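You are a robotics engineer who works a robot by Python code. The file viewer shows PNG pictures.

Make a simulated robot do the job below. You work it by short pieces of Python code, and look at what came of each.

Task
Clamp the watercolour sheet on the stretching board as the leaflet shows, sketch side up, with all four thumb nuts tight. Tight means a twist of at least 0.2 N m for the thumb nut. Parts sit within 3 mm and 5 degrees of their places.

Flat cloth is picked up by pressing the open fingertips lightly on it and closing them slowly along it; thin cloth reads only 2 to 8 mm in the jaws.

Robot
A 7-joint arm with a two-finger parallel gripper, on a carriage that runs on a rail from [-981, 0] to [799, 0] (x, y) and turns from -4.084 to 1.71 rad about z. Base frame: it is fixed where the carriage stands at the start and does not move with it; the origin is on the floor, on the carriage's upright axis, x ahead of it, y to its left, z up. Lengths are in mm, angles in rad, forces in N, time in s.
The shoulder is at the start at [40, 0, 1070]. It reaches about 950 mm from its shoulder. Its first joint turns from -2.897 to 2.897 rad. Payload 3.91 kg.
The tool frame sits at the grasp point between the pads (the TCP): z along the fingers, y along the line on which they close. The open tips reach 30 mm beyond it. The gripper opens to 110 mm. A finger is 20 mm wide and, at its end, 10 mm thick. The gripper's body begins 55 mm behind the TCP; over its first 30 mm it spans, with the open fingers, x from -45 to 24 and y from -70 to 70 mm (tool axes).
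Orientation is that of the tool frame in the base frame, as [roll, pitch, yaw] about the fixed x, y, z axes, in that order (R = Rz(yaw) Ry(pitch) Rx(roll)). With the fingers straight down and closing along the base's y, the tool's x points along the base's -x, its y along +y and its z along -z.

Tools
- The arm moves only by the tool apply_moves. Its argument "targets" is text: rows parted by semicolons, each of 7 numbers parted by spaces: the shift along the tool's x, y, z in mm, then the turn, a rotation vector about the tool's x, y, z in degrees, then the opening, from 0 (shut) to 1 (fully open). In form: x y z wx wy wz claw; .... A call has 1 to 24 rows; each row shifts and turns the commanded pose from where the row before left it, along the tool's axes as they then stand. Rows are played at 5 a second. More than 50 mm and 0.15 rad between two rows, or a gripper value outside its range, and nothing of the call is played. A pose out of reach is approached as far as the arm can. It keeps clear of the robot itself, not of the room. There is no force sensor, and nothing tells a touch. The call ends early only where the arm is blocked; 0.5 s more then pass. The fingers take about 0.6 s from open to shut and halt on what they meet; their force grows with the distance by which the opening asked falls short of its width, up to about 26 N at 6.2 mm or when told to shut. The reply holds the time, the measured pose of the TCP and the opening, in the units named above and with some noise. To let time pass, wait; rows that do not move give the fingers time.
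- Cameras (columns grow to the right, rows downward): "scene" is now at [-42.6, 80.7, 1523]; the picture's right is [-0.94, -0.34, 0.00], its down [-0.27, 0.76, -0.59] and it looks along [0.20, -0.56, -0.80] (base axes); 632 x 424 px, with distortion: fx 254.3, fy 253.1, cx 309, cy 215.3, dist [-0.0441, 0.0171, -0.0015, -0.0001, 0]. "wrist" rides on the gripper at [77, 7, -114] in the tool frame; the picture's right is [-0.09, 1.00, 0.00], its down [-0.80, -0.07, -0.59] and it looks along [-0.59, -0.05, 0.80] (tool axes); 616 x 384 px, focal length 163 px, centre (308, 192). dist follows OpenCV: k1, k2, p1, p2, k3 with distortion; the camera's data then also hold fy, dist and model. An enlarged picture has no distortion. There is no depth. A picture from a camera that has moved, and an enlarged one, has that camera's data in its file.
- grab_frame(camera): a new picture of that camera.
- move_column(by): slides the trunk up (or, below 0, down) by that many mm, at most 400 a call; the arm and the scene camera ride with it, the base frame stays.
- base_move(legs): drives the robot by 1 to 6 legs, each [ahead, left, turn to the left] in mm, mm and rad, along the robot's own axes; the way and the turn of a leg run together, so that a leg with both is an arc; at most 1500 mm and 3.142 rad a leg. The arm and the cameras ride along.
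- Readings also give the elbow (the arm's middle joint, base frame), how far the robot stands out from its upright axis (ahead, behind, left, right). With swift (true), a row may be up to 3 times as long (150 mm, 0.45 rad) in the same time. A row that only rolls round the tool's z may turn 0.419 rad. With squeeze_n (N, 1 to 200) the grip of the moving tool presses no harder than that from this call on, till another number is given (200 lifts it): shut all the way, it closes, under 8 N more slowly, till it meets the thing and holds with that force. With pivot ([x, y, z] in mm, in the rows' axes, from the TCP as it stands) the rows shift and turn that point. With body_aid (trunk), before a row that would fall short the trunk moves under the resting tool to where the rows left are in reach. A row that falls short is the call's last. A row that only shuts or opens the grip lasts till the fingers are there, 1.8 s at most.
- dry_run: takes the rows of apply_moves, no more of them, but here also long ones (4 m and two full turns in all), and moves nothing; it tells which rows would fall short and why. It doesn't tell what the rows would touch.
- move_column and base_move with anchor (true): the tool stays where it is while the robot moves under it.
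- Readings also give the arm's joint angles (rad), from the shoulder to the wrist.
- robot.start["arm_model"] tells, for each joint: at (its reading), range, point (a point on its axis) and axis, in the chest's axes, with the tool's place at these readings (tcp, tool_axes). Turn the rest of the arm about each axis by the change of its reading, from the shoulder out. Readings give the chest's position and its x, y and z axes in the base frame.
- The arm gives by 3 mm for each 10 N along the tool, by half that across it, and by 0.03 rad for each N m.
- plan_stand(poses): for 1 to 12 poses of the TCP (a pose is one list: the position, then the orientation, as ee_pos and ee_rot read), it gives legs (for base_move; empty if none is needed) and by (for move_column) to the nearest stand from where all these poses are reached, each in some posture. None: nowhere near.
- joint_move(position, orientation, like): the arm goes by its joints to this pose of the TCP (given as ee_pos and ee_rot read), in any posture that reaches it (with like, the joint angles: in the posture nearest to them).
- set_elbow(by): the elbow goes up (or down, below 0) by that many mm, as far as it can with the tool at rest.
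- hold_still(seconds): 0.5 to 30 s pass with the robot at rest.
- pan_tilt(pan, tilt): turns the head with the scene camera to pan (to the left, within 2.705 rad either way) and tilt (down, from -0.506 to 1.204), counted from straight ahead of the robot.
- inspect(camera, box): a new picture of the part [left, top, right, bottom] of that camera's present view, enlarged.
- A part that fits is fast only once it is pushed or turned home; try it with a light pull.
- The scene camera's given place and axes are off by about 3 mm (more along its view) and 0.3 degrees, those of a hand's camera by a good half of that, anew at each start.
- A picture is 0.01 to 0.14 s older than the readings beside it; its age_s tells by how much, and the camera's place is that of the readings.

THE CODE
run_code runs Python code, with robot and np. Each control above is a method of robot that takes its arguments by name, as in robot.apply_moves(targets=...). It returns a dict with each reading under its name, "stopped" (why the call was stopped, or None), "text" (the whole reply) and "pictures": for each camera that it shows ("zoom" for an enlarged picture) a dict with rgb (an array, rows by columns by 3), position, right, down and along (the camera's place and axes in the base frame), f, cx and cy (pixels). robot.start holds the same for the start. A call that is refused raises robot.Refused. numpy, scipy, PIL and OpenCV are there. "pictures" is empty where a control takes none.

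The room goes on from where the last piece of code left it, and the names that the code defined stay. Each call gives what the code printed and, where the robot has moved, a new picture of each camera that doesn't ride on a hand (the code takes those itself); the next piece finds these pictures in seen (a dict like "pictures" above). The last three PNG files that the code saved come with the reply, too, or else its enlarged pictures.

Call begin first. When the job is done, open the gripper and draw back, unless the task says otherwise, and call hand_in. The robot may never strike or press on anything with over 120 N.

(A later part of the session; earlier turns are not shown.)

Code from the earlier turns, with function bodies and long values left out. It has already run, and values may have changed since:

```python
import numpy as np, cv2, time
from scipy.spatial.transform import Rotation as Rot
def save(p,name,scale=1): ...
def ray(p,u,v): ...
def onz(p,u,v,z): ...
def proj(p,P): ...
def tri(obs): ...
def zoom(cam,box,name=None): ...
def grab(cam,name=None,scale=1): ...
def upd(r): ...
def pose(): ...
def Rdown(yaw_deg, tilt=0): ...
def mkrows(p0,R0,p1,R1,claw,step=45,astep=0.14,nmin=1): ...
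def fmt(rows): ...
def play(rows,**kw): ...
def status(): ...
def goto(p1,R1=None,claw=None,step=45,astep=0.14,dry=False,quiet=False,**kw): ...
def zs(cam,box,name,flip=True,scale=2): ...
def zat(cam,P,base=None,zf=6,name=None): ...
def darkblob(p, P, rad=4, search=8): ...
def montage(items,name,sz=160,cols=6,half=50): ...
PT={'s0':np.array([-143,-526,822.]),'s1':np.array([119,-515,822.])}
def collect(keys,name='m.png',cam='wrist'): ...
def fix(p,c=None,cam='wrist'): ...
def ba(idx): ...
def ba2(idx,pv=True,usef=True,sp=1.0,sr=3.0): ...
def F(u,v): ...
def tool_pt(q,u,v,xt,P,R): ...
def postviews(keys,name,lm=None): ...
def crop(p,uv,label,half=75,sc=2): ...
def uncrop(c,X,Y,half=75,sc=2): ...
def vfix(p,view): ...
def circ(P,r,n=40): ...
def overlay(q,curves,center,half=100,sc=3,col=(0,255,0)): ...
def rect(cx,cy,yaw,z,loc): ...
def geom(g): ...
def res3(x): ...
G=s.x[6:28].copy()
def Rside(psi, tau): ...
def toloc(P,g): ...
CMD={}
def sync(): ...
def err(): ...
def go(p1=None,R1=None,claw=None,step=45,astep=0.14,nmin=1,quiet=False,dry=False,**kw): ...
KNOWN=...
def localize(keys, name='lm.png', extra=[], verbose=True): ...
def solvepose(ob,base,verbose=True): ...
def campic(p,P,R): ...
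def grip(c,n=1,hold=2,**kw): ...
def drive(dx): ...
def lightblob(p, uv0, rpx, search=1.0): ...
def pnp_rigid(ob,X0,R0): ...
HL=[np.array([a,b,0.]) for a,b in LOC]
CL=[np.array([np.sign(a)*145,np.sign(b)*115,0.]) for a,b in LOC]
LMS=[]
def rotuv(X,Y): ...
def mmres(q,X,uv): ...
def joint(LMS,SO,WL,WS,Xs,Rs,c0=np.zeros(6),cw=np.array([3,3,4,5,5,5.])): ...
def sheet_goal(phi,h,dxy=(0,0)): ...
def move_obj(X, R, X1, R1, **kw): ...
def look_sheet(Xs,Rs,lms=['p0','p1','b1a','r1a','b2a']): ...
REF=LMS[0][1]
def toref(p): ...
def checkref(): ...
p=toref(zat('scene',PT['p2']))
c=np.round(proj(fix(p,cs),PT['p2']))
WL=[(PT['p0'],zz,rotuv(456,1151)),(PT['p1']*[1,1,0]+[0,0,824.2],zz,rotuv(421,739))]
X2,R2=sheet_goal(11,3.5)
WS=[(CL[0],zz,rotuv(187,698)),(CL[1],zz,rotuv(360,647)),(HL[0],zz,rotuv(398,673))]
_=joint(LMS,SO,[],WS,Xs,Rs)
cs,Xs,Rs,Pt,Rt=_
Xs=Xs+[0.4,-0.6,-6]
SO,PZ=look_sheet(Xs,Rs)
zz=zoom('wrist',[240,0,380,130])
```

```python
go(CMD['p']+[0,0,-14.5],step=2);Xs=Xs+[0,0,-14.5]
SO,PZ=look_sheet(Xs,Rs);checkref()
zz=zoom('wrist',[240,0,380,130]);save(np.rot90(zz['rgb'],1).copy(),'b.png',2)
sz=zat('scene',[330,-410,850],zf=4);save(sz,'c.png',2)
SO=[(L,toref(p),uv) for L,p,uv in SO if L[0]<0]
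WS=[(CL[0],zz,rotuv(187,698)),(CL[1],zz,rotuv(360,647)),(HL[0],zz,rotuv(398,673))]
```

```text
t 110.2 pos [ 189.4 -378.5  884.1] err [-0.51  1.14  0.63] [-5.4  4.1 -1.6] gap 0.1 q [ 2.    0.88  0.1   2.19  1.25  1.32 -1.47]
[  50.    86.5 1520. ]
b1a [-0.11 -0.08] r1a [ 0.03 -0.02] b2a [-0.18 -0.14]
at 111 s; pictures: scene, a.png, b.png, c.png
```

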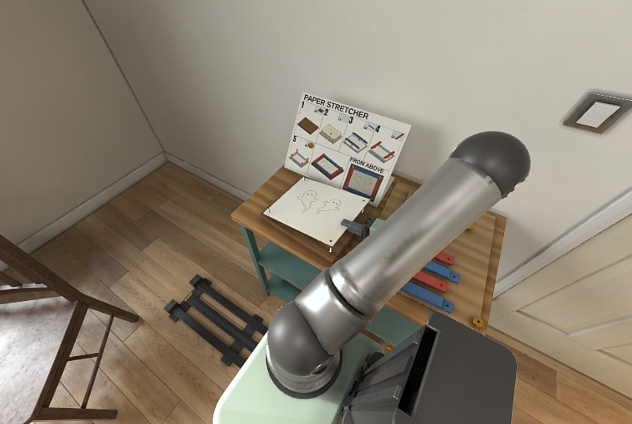

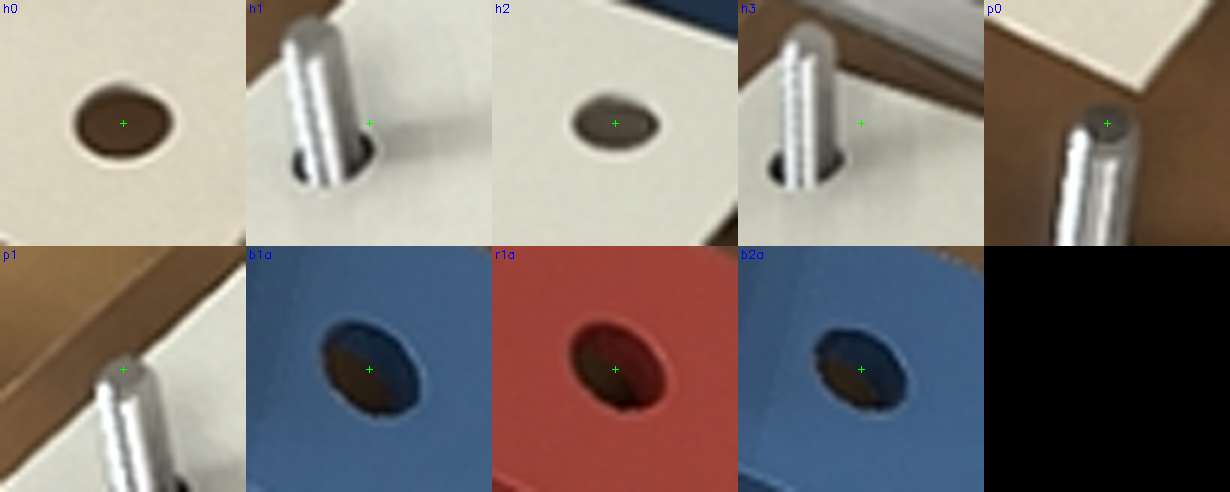

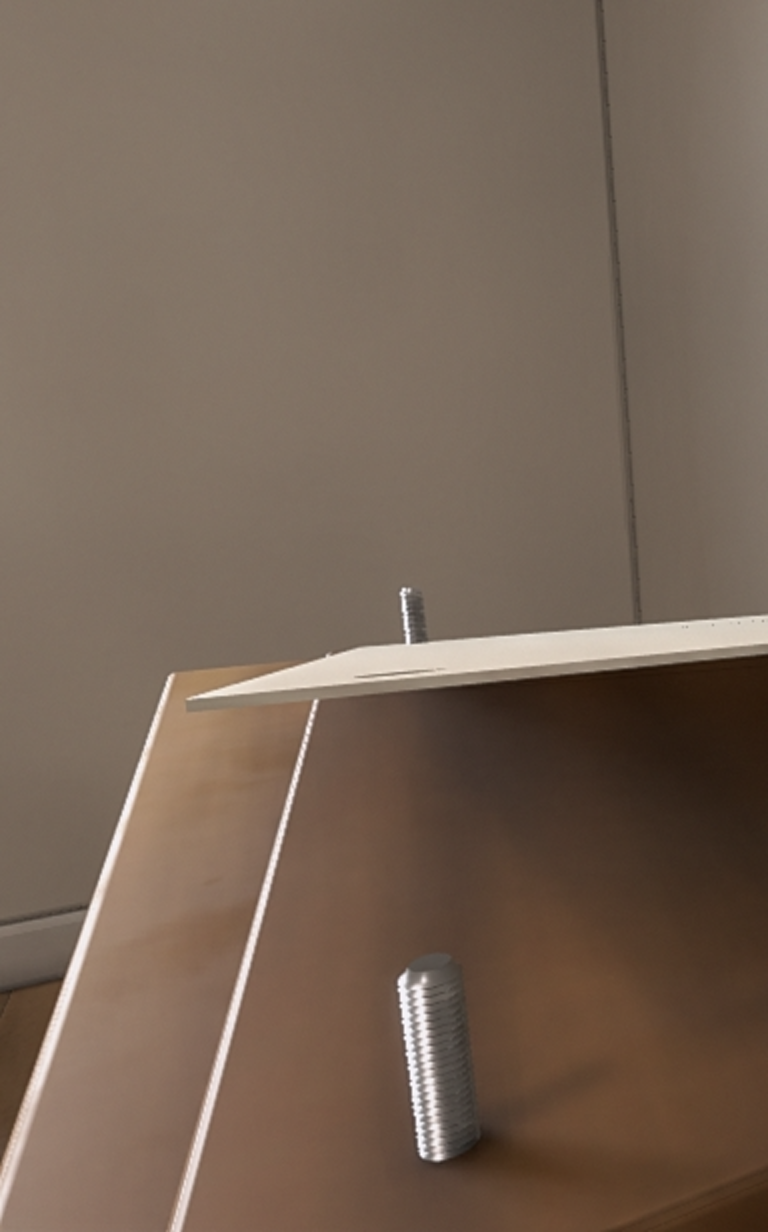

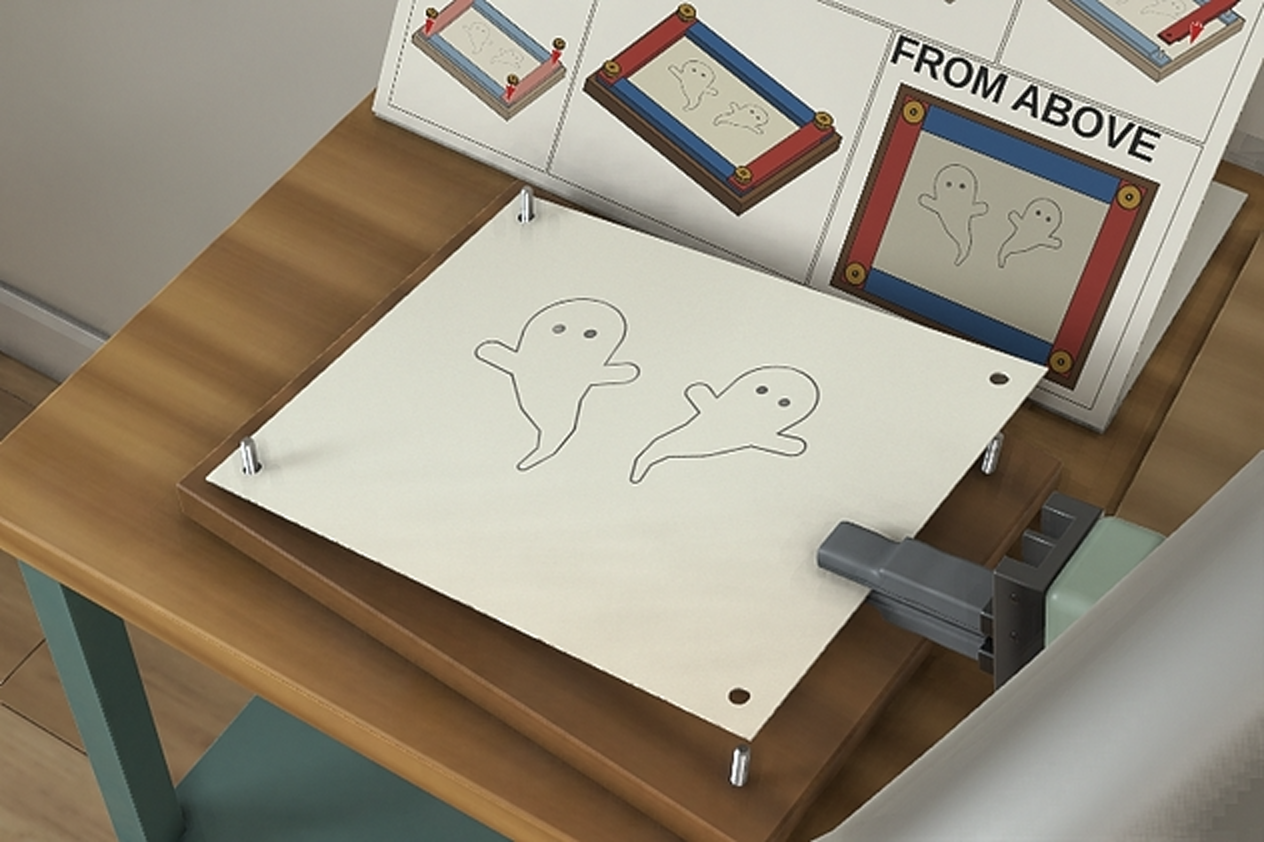

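```python
WL=[(PT['p0'],zz,rotuv(430,961)),(PT['p1'],zz,rotuv(410,590))]
cs,Xs,Rs,Pt,Rt=joint(LMS,SO,WL,WS,Xs,Rs)
q=campic(zz,Pt,Rt);print('board z check',[(z,proj(q,[PT['p0'][0]-3,PT['p0'][1],z]),rotuv(440,1161)) for z in (823,824,825)])
E=Xs+Rs@np.array([145,0,-1.]);print('far edge',E)
def pathrows(poses):
    rows=[];p,R=CMD['p'],CMD['R']
    for p1,R1,c in poses:
        rows.append(list(R.T@(p1-p))+list(np.degrees(Rot.from_matrix(R.T@R1).as_rotvec()))+[c]);p,R=p1,R1
    return rows
def gopath(poses,quiet=False,**kw):
    r=play(pathrows(poses),**kw);CMD['p'],CMD['R']=poses[-1][0].copy(),poses[-1][1].copy()
    extra=[l for l in r['text'].split('\n') if l.split(':')[0] not in KNOWN]
    if extra: print('NOTE',extra)
    if not quiet:
        e=err();print('t',r['time_s'],'pos',np.array(r['ee_pos']),'err',e[0],e[1].round(1),'gap',r['finger_gap'],'q',np.array(r['joint angles']))
    return r
PH0=Rot.from_matrix(Rs).as_euler('xyz',degrees=True)[1];C0=(CMD['p'].copy(),CMD['R'].copy());AX=Rs[:,1].copy()
def scoop(phi,g):
    dR=Rot.from_rotvec(AX*np.radians(phi-PH0)).as_matrix();R=dR@C0[1]
    return E+dR@(C0[0]-E)+R[:,1]*g/2,R,g/110
n=16
gopath([scoop(PH0+(6-PH0)*(i+1)/n,78*(i+1)/n) for i in range(n)]+[scoop(6,78)]*2)
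dR=Rot.from_rotvec(AX*np.radians(6-PH0)).as_matrix();Xs,Rs=E+dR@(Xs-E),dR@Rs
SO,PZ=look_sheet(Xs,Rs);checkref()
zz=zoom('wrist',[170,0,330,130]);save(np.rot90(zz['rgb'],1).copy(),'b.png',2)
sz=zat('scene',[330,-410,850],zf=4);save(sz,'c.png',2)
```

```text
scene cal [ 0.47 -3.77  5.93  0.99  0.58 -1.06] tcp corr [ 0.21  1.03  0.51  0.04 -1.38 -0.27]
res [ 0.   0.4 -0.9  0.2  1.   1.1 -0.7 -0.6  0.2  0.   0.1 -0.4 -0.4 -0.6  0.6  0.  -0.8 -1.3  2.4  1.2 -0.6 -0.5 -0.1 -0.6 -0.2  0.6]
sheet [ 335.6  -408.45  855.62] [ 0.1  11.34 -4.37] sd [0.17 0.16 0.24 1.72 1.24 0.75]
in hand [-19.66   0.26 150.78] [[  0.08 100.    -0.14]
 [ -0.21   0.14 100.  ]
 [100.    -0.08   0.21]]
hole 0 minus post [ 4.78 -0.88 32.88]
hole 1 minus post [ -0.2    0.47 -18.23]
hole 2 minus post [ 5.46 -0.93 32.55]
hole 3 minus post [  0.47   0.42 -18.56]
board z check [(823, array([ 30.01, 226.71]), array([ 34.75, 219.75])), (824, array([ 33.68, 226.27]), array([ 34.75, 219.75])), (825, array([ 37.37, 225.82]), array([ 34.75, 219.75]))]
far edge [ 477.16 -419.26  826.13]
t 114.3 pos [ 189.2 -376.6  894.5] err [-0.53  3.19 -0.6 ] [-5.   8.3 -0. ] gap 77.7 q [ 2.02  0.9   0.12  2.17  1.25  1.39 -1.47]
[  50.    86.5 1520. ]
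b1a [-0.13 -0.09] r1a [ 0.   -0.05] b2a [-0.17 -0.13]
at 115 s; pictures: scene, a.png, b.png, c.png
```

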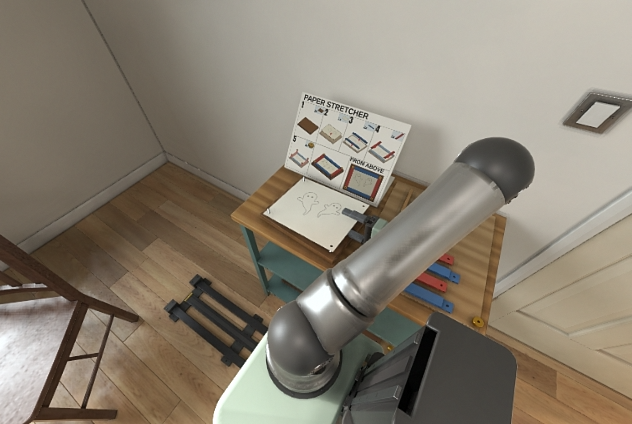

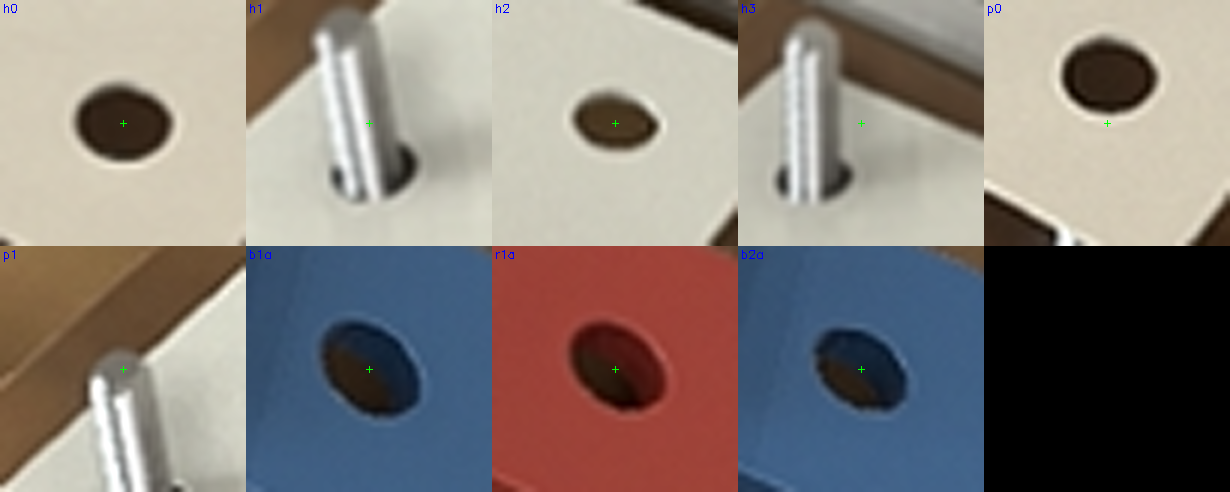

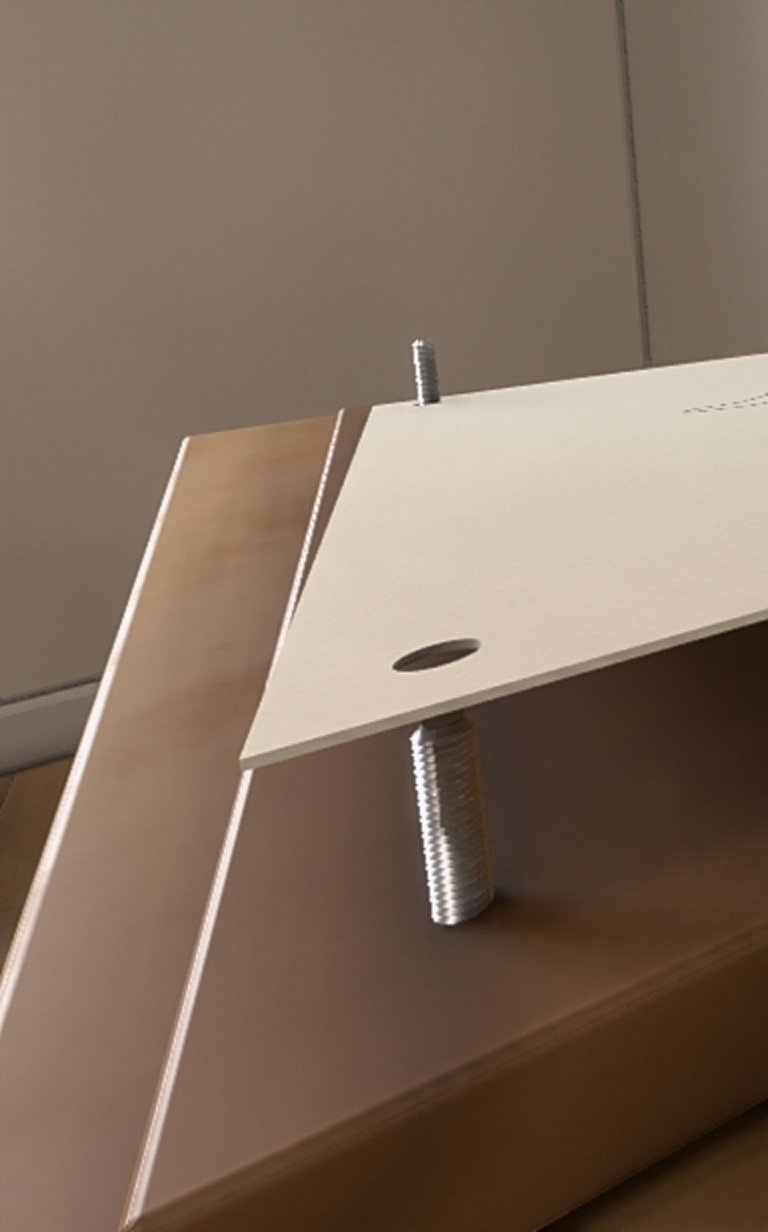

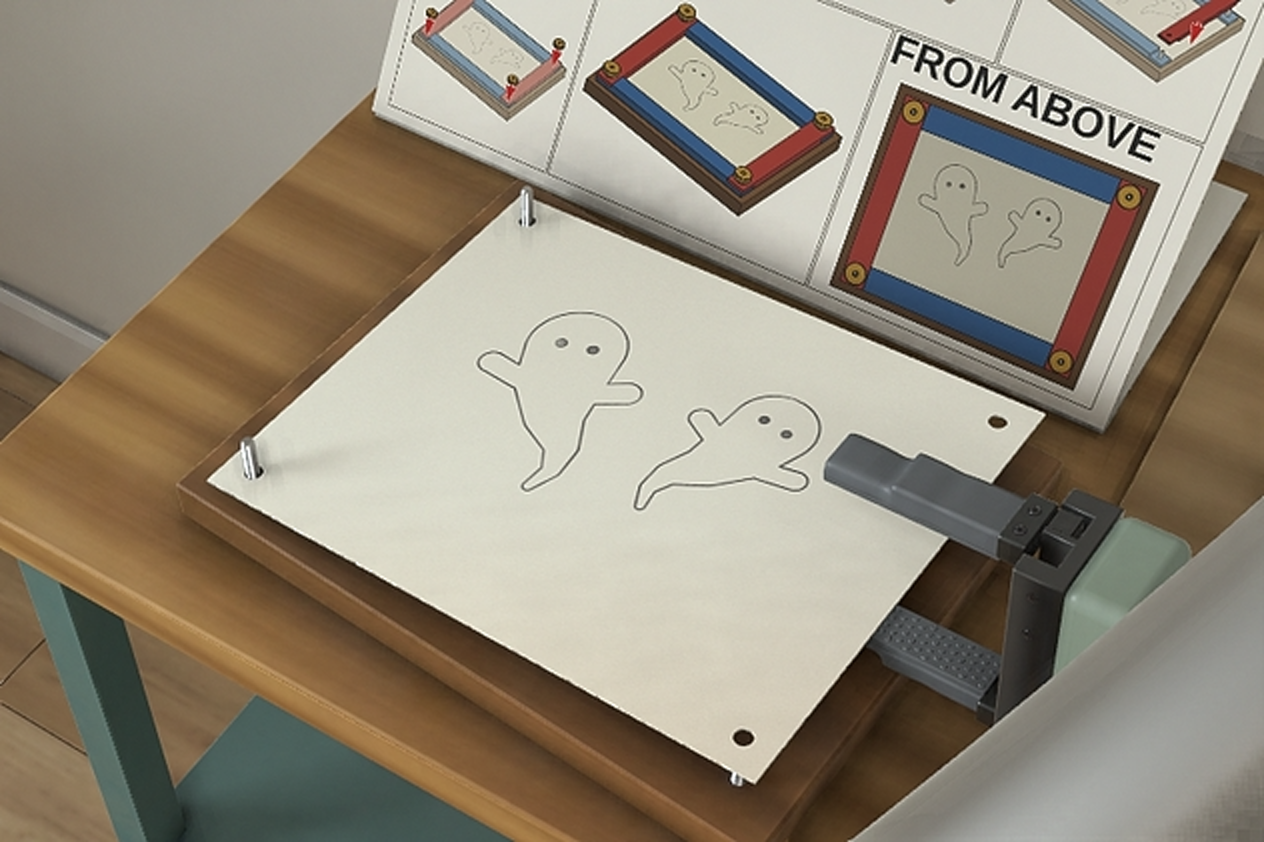

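```python
SO2=[(L,toref(p),uv) for L,p,uv in SO if L[0]<0]
WL=[(PT['p1'],zz,rotuv(423,342)),(PT['p0'],zz,rotuv(441,716))]
WS=[(CL[0],zz,rotuv(240,759)),(CL[1],zz,rotuv(372,406)),(HL[0],zz,rotuv(437,655))]
_=joint(LMS,SO2,WL,WS,Xs,Rs)
```

```text
scene cal [ 1.48 -3.17  5.71  1.62 -0.6  -1.21] tcp corr [ 0.06 -0.69  0.83 -1.57 -0.79 -2.29]
res [-0.6 -0.1 -0.5 -0.1  1.1  1.  -0.8 -0.4  0.2  0.1  0.5 -0.2  0.4 -0.1 -0.4 -0.   1.9  0.8 -0.7  0.  -0.4 -0.8  0.   0.4  0.2  0.3]
sheet [ 333.17 -408.05  841.57] [ 0.07  6.21 -4.35] sd [0.16 0.16 0.25 1.81 1.28 0.74]
in hand [-19.61 -37.72 150.76] [[  0.12 100.    -0.06]
 [ -0.11   0.06 100.  ]
 [100.    -0.12   0.11]]
hole 0 minus post [ 0.52 -0.38  7.29]
hole 1 minus post [ -0.91   0.78 -20.84]
hole 2 minus post [ 1.31 -0.44  7.05]
hole 3 minus post [ -0.13   0.72 -21.07]
at 115 s; pictures: none, as the robot has not moved
```

```python
n=8
gopath([scoop(6+(3.3-6)*(i+1)/n,78+32*(i+1)/n) for i in range(n)]+[scoop(3.3,110)]*2)
zz=zoom('wrist',[130,0,330,200]);save(np.rot90(zz['rgb'],1).copy(),'b.png',2)
sz=zat('scene',[330,-410,850],zf=4);save(sz,'c.png',2)
```

```text
t 116.9 pos [ 188.6 -377.   897.9] err [0.95 2.7  0.55] [-3.3  2.3 -3.2] gap 110.1 q [ 2.04  0.92  0.13  2.16  1.24  1.43 -1.48]
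at 117 s; pictures: scene, b.png, c.png
```

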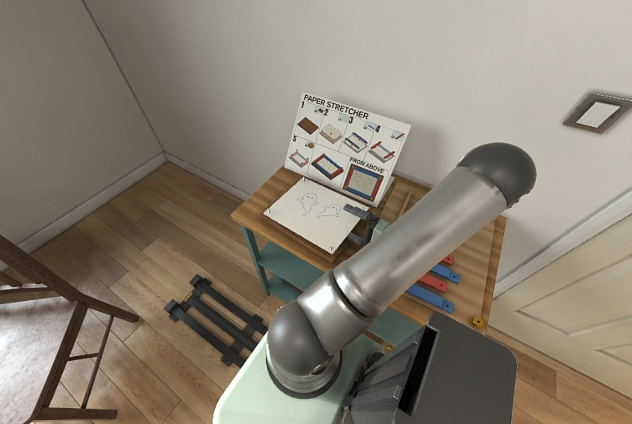

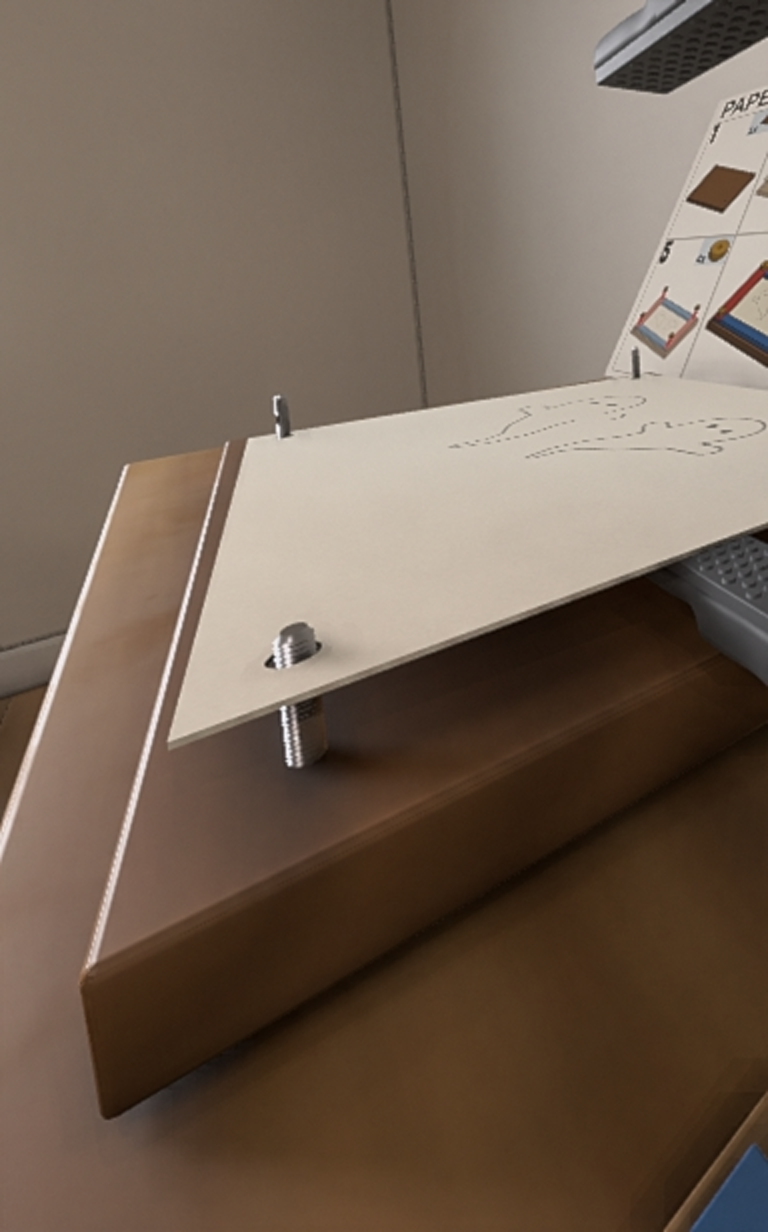

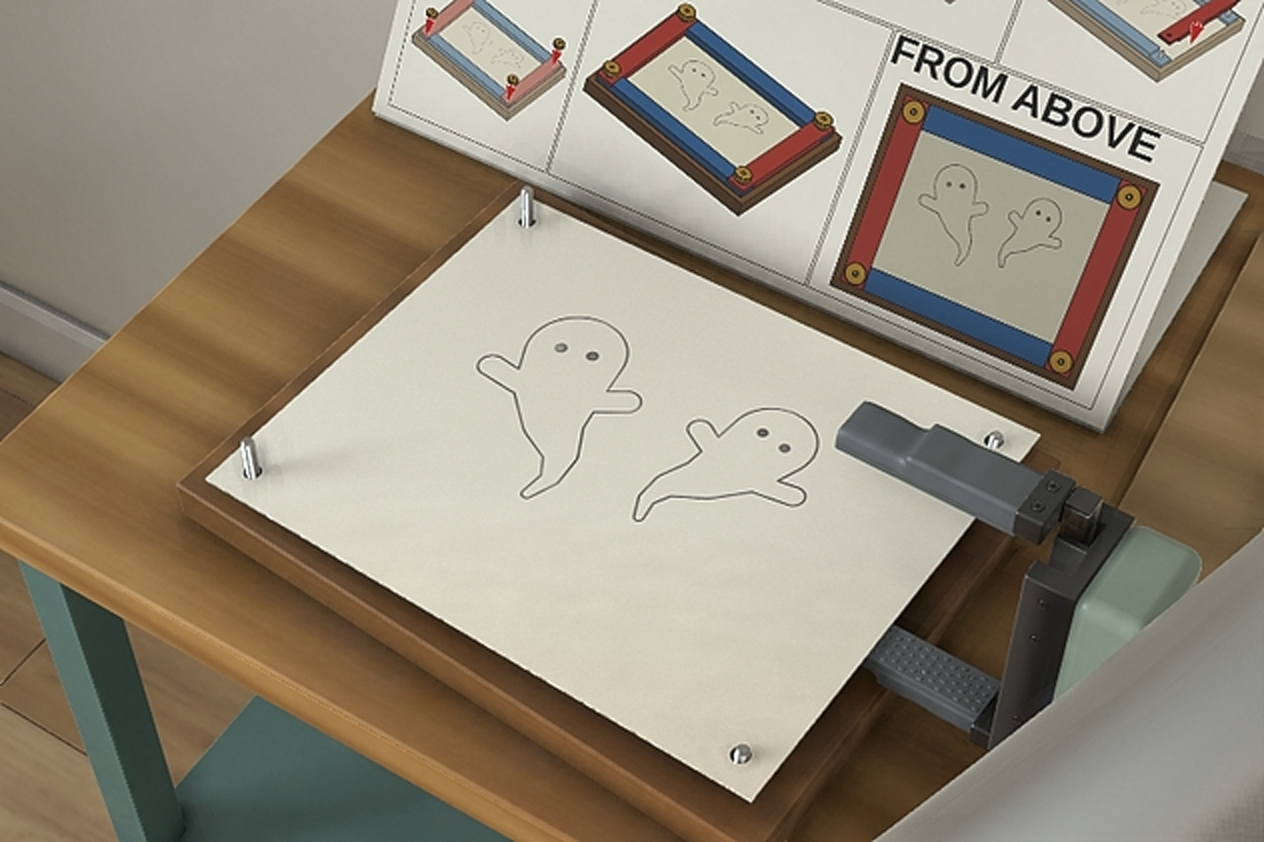

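```python
u=np.array([np.cos(np.radians(G[2])),np.sin(np.radians(G[2])),0])
go(CMD['p']-u*10+[0,0,-2],step=3,quiet=True)
go(CMD['p']-u*28,step=4)
zz=zoom('wrist',[130,0,330,200]);save(np.rot90(zz['rgb'],1).copy(),'b.png',1)
go(CMD['p']+[-5,0,80],step=25)
sz=zat('scene',[330,-410,850],zf=4);save(sz,'c.png',2)
```

```text
t 120.0 pos [ 148.5 -374.1  894.6] err [-1.27  2.56 -0.75] [-3.3  2.3 -3.2] gap 110.1 q [ 2.09  0.93  0.09  2.12  1.16  1.49 -1.46]
t 121.3 pos [ 145.3 -374.6  976.5] err [0.53 2.06 1.15] [-1.2  3.1 -5.2] gap 110.1 q [ 2.11  0.71  0.1   2.19  1.16  1.54 -1.32]
at 121 s; pictures: scene, b.png, c.png
```

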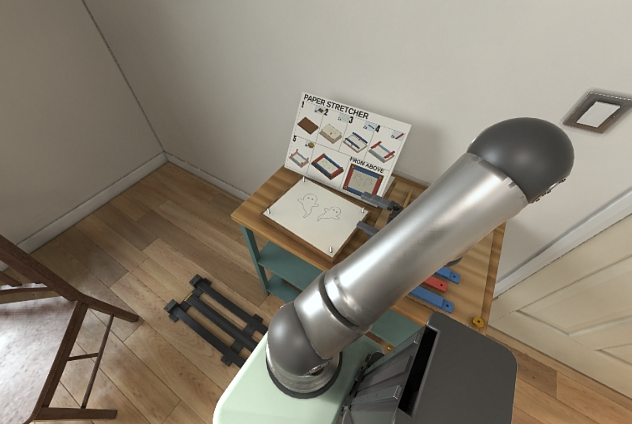

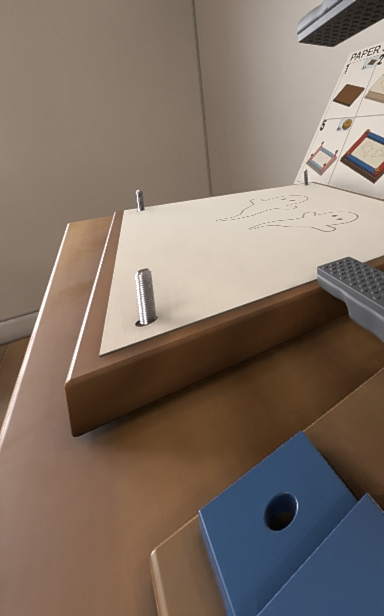

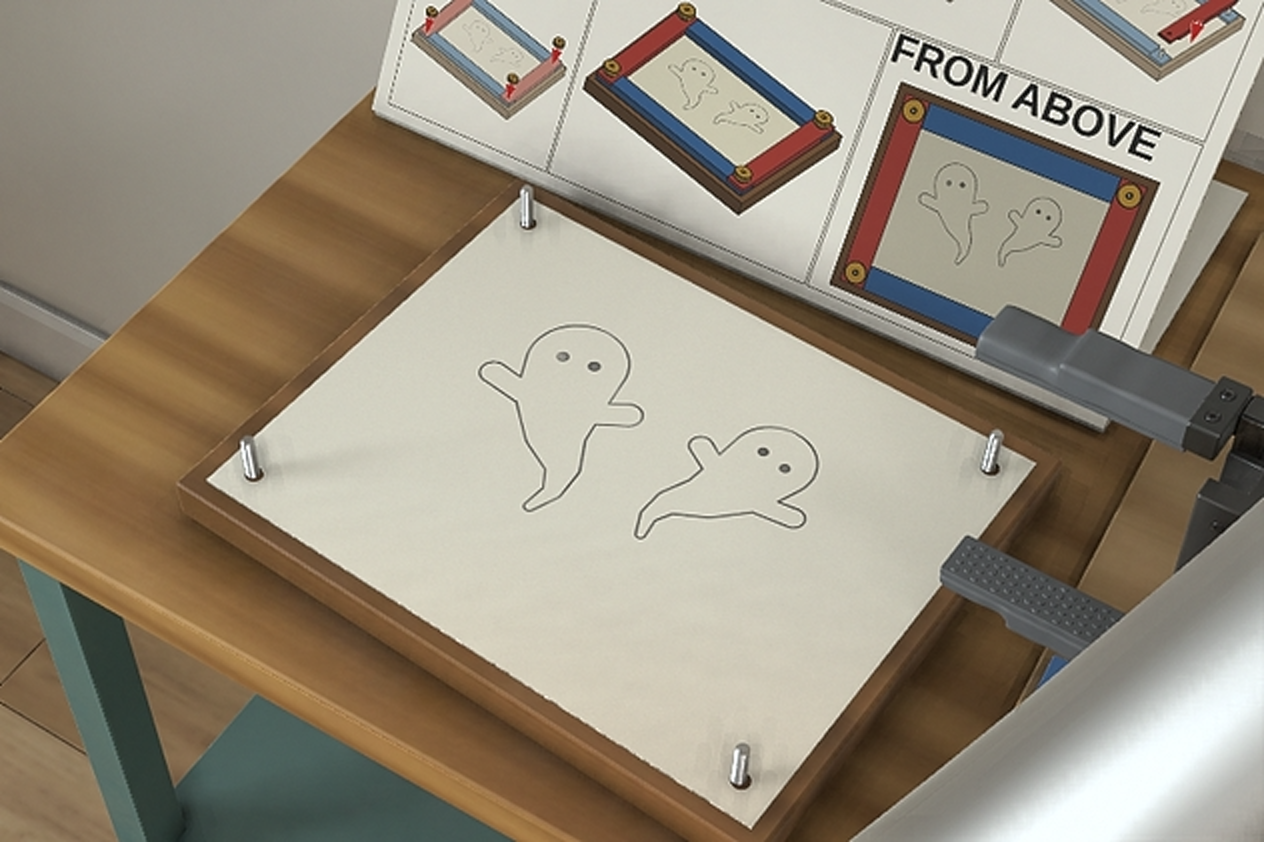

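```python
for k in ['s0','s1','s2','s3']: PT.pop(k,None)
go([100,-420,1020],Rside(-2,50))
go([-30,-440,1000],Rdown(92,0))
BARS=['b1a','b1b','b2a','b2b','r1a','r1b','r2a','r2b']
go([-30,-520,1000],Rdown(92,-8))
Pl,Rl=localize(BARS)
wt1=campic(grab('wrist','a.png',2),Pl,Rl)
```

```text
t 123.0 pos [  99.3 -416.2 1021.3] err [-0.7  3.8  1.3] [-7.9  3.8 -5.9] gap 110.1 q [ 1.84  0.33 -0.07  2.05  0.76  1.15 -0.78]
t 124.6 pos [ -29.8 -437.  1002.2] err [0.2 3.  2.2] [-5.2  5.4 -3.7] gap 110.1 q [ 1.64  0.35 -0.29  1.94  0.12  0.86 -0.46]
t 125.4 pos [ -30.  -516.  1002.8] err [0.  4.  2.8] [-2.5  4.5 -4.3] gap 110.1 q [ 1.68  0.45 -0.22  1.77  0.2   0.8  -0.47]
loc 4 P [ -29.28 -515.52 1002.14] vs reading [ 0.72  0.88 -0.46  1.29  0.39  0.27] res [ 0.07 -0.06  0.02  0.01 -0.09  0.02  0.02 -0.01]
at 126 s; pictures: scene, lm.png, a.png
```

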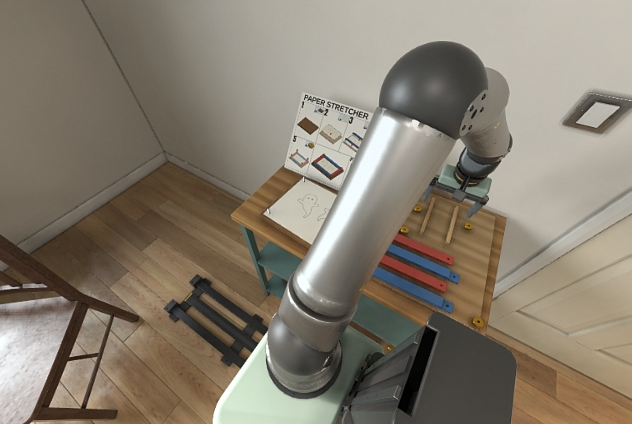

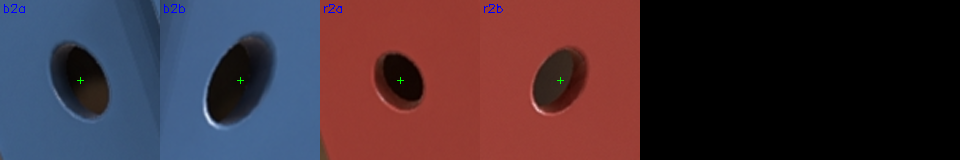

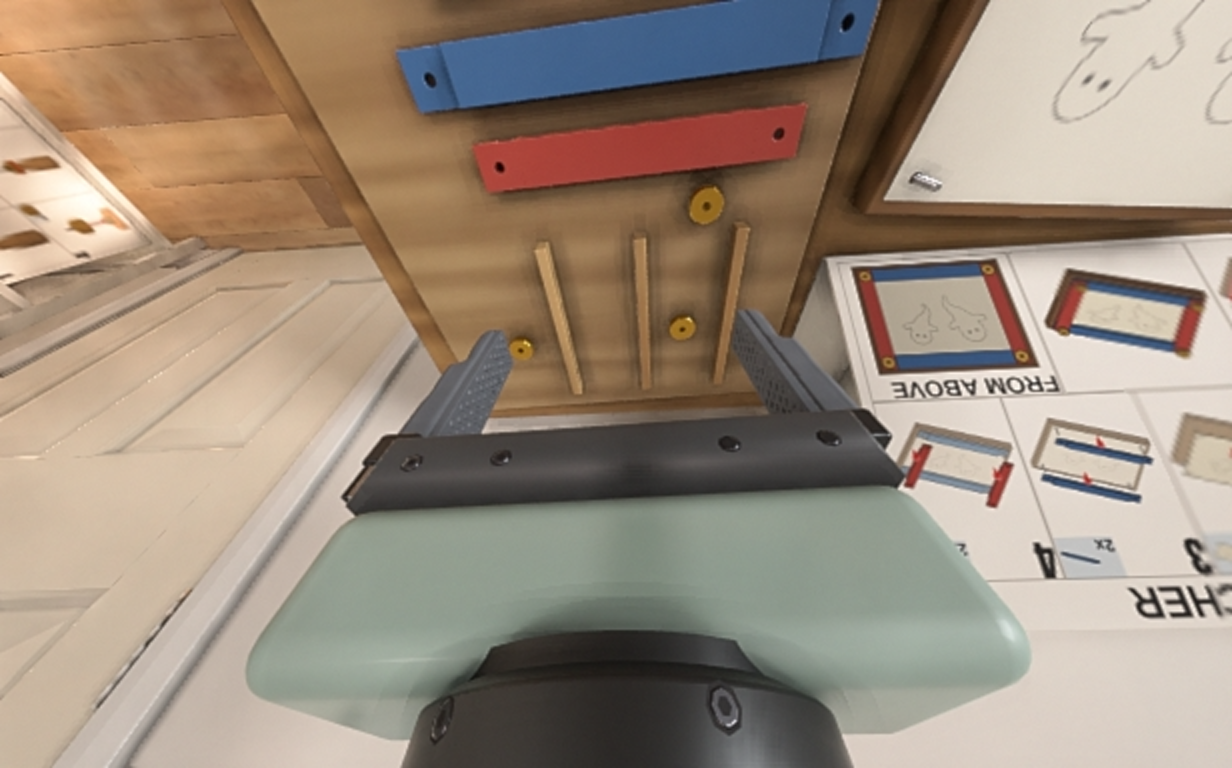

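```python
NUT={k:onz(wt1,u/2,v/2,822) for k,(u,v) in {'n1':(706,205),'n2':(682,328),'n3':(521,350)}.items()};NUT['n0']=np.array([-229,-319,822.]);print(NUT)
def fused():
    return solvepose([],grab('wrist'),False)
def trim(k=1.0):
    P,R=fused();CMD['p']=CMD['p']+k*(P-CMD['p']);CMD['R']=Rot.from_rotvec(k*Rot.from_matrix(R@CMD['R'].T).as_rotvec()).as_matrix()@CMD['R']
def correct(P,R,P1,R1,**kw):
    # shift the command by the difference between wanted and found pose
    return go(CMD['p']+(np.array(P1)-P),R1@R.T@CMD['R'],**kw)
def dirv(a): return np.array([np.cos(np.radians(a)),np.sin(np.radians(a)),0])
trim(0.8)
BG={'b1':G[8:11],'b2':G[11:14],'r1':G[14:17],'r2':G[17:20]}
def bargrip(k,off,z):
    g=BG[k];return np.array([g[0],g[1],z])-dirv(g[2])*off,Rdown(g[2]+180)
P1,R1=bargrip('b1',26,900)
go(P1+[0,-40,50],R1,claw=42/110)
go(P1,R1)
Pl,Rl=localize(BARS);print(Pl-P1,Rot.from_matrix(Rl@R1.T).as_rotvec()*1000)
w=grab('wrist','a.png',2)
```

```text
{'n1': array([  42.2 , -506.44,  822.  ]), 'n2': array([  32.94, -622.33,  822.  ]), 'n3': array([-140.81, -640.24,  822.  ]), 'n0': array([-229., -319.,  822.])}
t 128.6 pos [ -44.7 -359.7  950.4] err [-0.3  -0.13  0.4 ] [-1.5 -3.1  3. ] gap 41.8 q [ 2.03  0.29  0.04  2.2  -0.01  0.65 -2.02]
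t 129.6 pos [ -45.5 -317.8  900.5] err [-1.1   1.77  0.5 ] [-2.4 -4.1 -2. ] gap 41.8 q [ 2.09  0.34  0.06  2.34 -0.04  0.46 -2.04]
loc 4 P [ -45.07 -318.21  899.83] vs reading [ 0.43 -0.51 -0.57  1.36 -0.37 -0.58] res [-0.   -0.03  0.1   0.06 -0.06 -0.   -0.02 -0.04]
[-0.67  1.36 -0.17] [-1.08 -4.46 -2.62]
at 130 s; pictures: scene, lm.png, a.png
```

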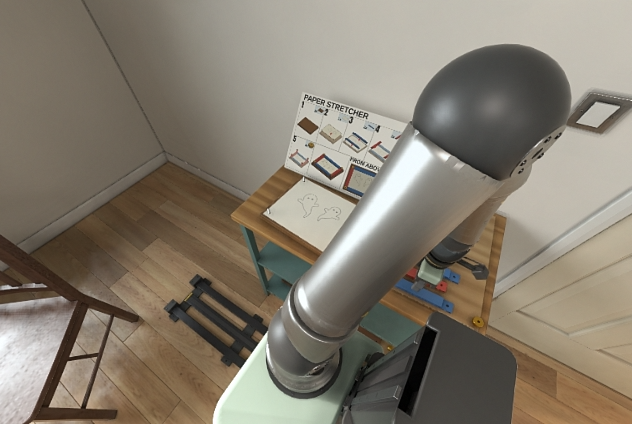

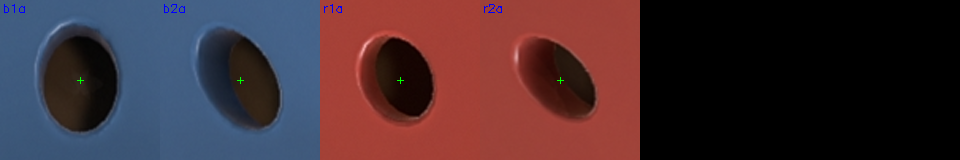

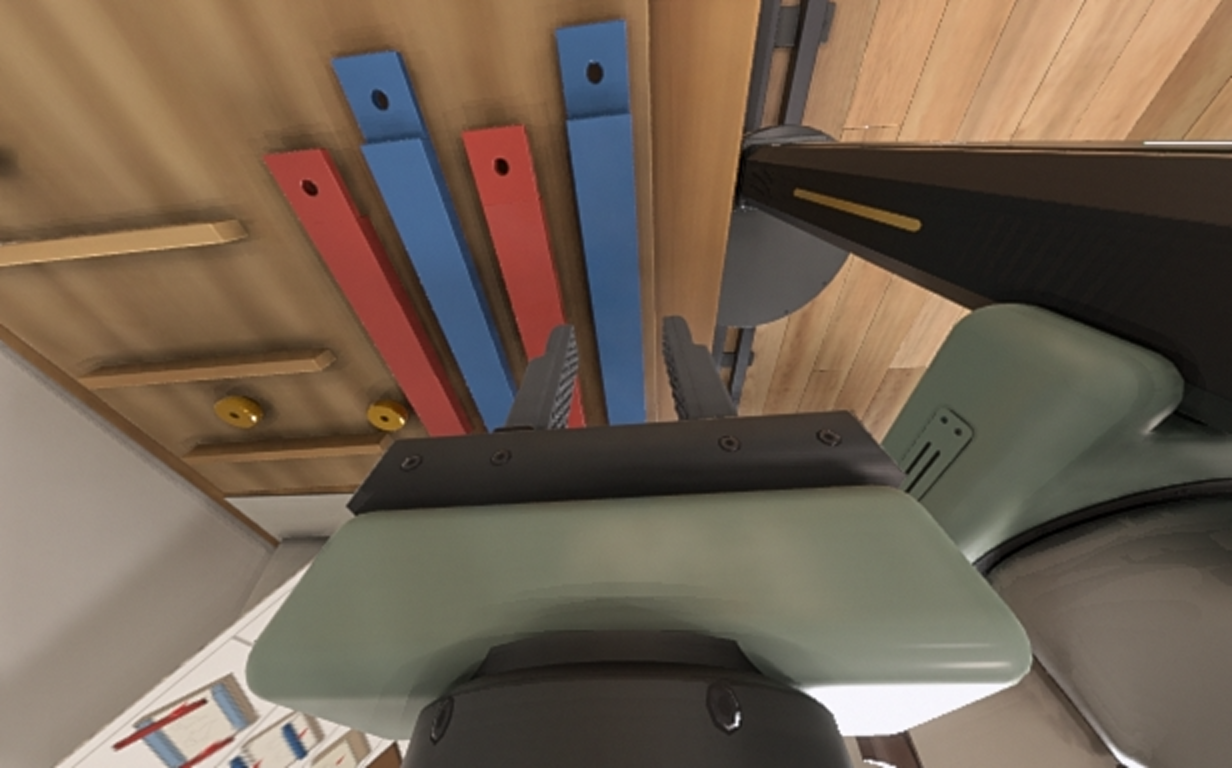

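```python
def report(P,R,P1,R1): print('  off',P-P1,(Rot.from_matrix(R@R1.T).as_rotvec()*1000).round(1))
P1,R1=bargrip('b1',26,856);correct(Pl,Rl,P1,R1,step=15)
Pl,Rl=localize(BARS,None);report(Pl,Rl,P1,R1)
P1,R1=bargrip('b1',26,840);correct(Pl,Rl,P1,R1,step=6)
Pl,Rl=localize(BARS,None);report(Pl,Rl,P1,R1)
grip(32/110,2,hold=1);grip(0,1,hold=3)
def inhand(guess,ztool,name=None,rad=4):
    # hole of the held bar in the tool frame, on the plane z=ztool
    base=campic(grab('wrist'),np.zeros(3),np.eye(3))
    p=campic(zat('wrist',guess,base),np.zeros(3),np.eye(3))
    b=darkblob(p,guess,rad=rad)
    if name: save(p,name)
    if b is None: return None,p
    return onz(p,*b[0],ztool),p
Hh=Rl.T@(PT['b1a']-Pl);print('expected',Hh)
print(inhand(Hh,Hh[2],'a.png')[0])
go(CMD['p']+[0,0,20],step=5);go(CMD['p']+[0,0,60],step=20)
print(inhand(Hh,Hh[2],'b.png')[0])
w=grab('wrist','c.png',2)
```

```text
t 131.2 pos [ -44.3 -321.2  855.9] err [-0.57 -0.28 -0.27] [-4.8 -0.6  4.4] gap 41.8 q [ 2.06  0.46  0.04  2.34 -0.06  0.33 -2.02]
loc 4 P [ -44.59 -320.5   855.87] vs reading [-0.39  0.8  -0.23  0.92 -0.94 -1.24] res [ 0.01 -0.01  0.22  0.11 -0.05  0.   -0.1  -0.11]
  off [-0.19 -0.93 -0.13] [-3.8  2.9  5.7]
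t 132.6 pos [ -43.9 -319.8  840. ] err [-0.36  0.19 -0.3 ] [-4.2 -6.6  2. ] gap 41.8 q [ 2.07  0.51  0.04  2.34 -0.06  0.29 -2.02]
loc 4 P [ -43.8  -319.94  839.5 ] vs reading [ 0.   -0.24 -0.6  -0.33  0.11 -1.18] res [ 0.    0.02  0.19  0.07 -0.1   0.02 -0.08 -0.14]
  off [ 0.6  -0.37 -0.5 ] [ 0.4 -4.9 -2.2]
t 134.1 gap 31.7
t 135.3 gap 29.3
expected [104.71   0.16  25.02]
[104.76  -0.05  25.02]
t 136.5 pos [ -44.5 -320.8  860.1] err [-0.96 -0.81 -0.2 ] [-4.2 -6.6  2. ] gap 29.3 q [ 2.07  0.45  0.05  2.34 -0.05  0.35 -2.02]
t 137.5 pos [ -43.7 -320.9  919.8] err [-0.16 -0.91 -0.5 ] [-4.2 -6.6  2. ] gap 29.3 q [ 2.09  0.29  0.07  2.33 -0.03  0.52 -2.04]
[105.02   0.22  25.02]
at 137 s; pictures: scene, a.png, b.png, c.png
```

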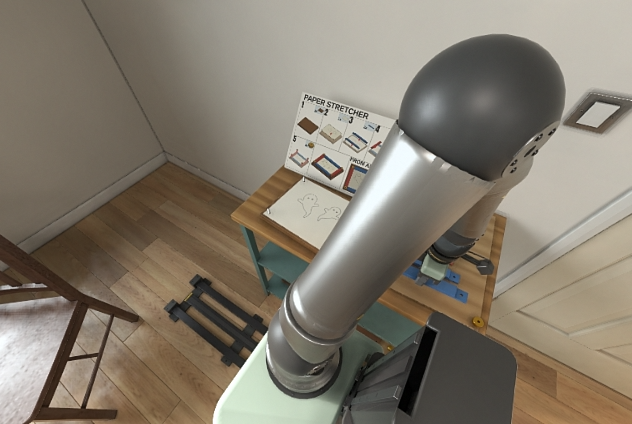

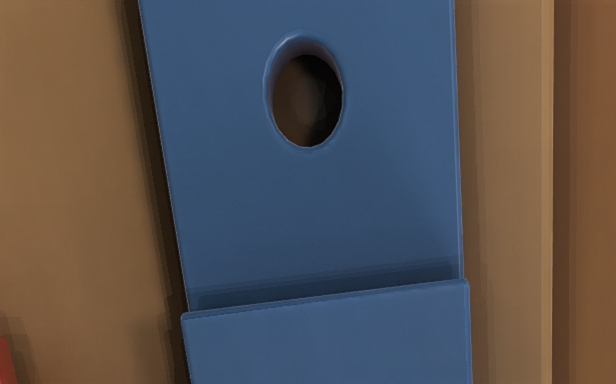

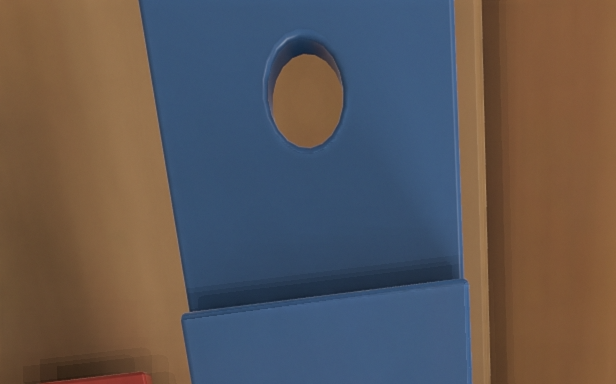

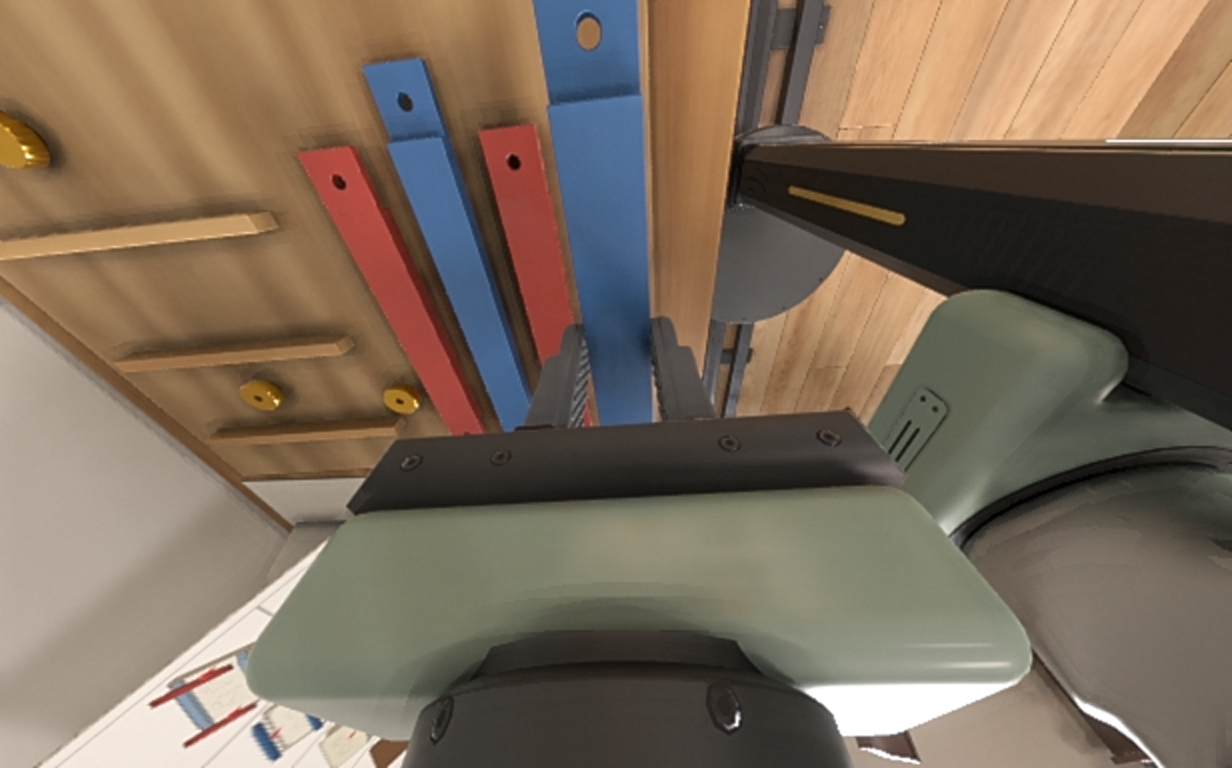

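```python
def barframe(ka,kb,Pl,Rl):
    a=Rl.T@(PT[ka]-Pl);b=Rl.T@(PT[kb]-Pl);a[1]=0;b[1]=0;return a,b
HA,HB=barframe('b1a','b1b',Pl,Rl);print(HA,HB)
def tool_for(HA,HB,A,B):
    # tool pose that puts the in-hand holes HA,HB at A,B with the bar level
    def fr(a,b,down):
        x=(a-b)/np.linalg.norm(a-b);y=np.cross(down,x);y/=np.linalg.norm(y);return np.stack([x,y,np.cross(x,y)],1)
    R=fr(A,B,np.array([0,0,-1.]))@fr(HA,HB,np.array([0,0,1.])).T
    return (A+B)/2-R@(HA+HB)/2,R
drive(400);trim(0.5)
upd(robot.pan_tilt(pan=-1.65,tilt=0.9))
up=lambda h:np.array([0,0,h*1.0])
P1,R1=tool_for(HA,HB,PT['p2']+up(6+30),PT['p3']+up(6+30))
go(P1,R1,step=30)
w=grab('wrist','a.png',2)
sz=zat('scene',[330,-450,850],zf=4);save(sz,'c.png',2)
```

```text
[104.71   0.    25.02] [-155.28    0.     26.29]
None [355.3, -319.6, 920.1] [-3.141, 0.004, -3.104] [473.7, 2.1, -0.01] [475.6, -1.6, 1065.2] [1.0, -0.0048, -0.0002] 29.3
t 143.4 pos [ 301.4 -506.7  910. ] err [ 1.74 -0.83  0.01] [-1.5  1.   5.3] gap 29.3 q [ 1.99  0.67  0.03  1.67 -0.02  0.8  -1.89]
at 143 s; pictures: scene, a.png, c.png
```

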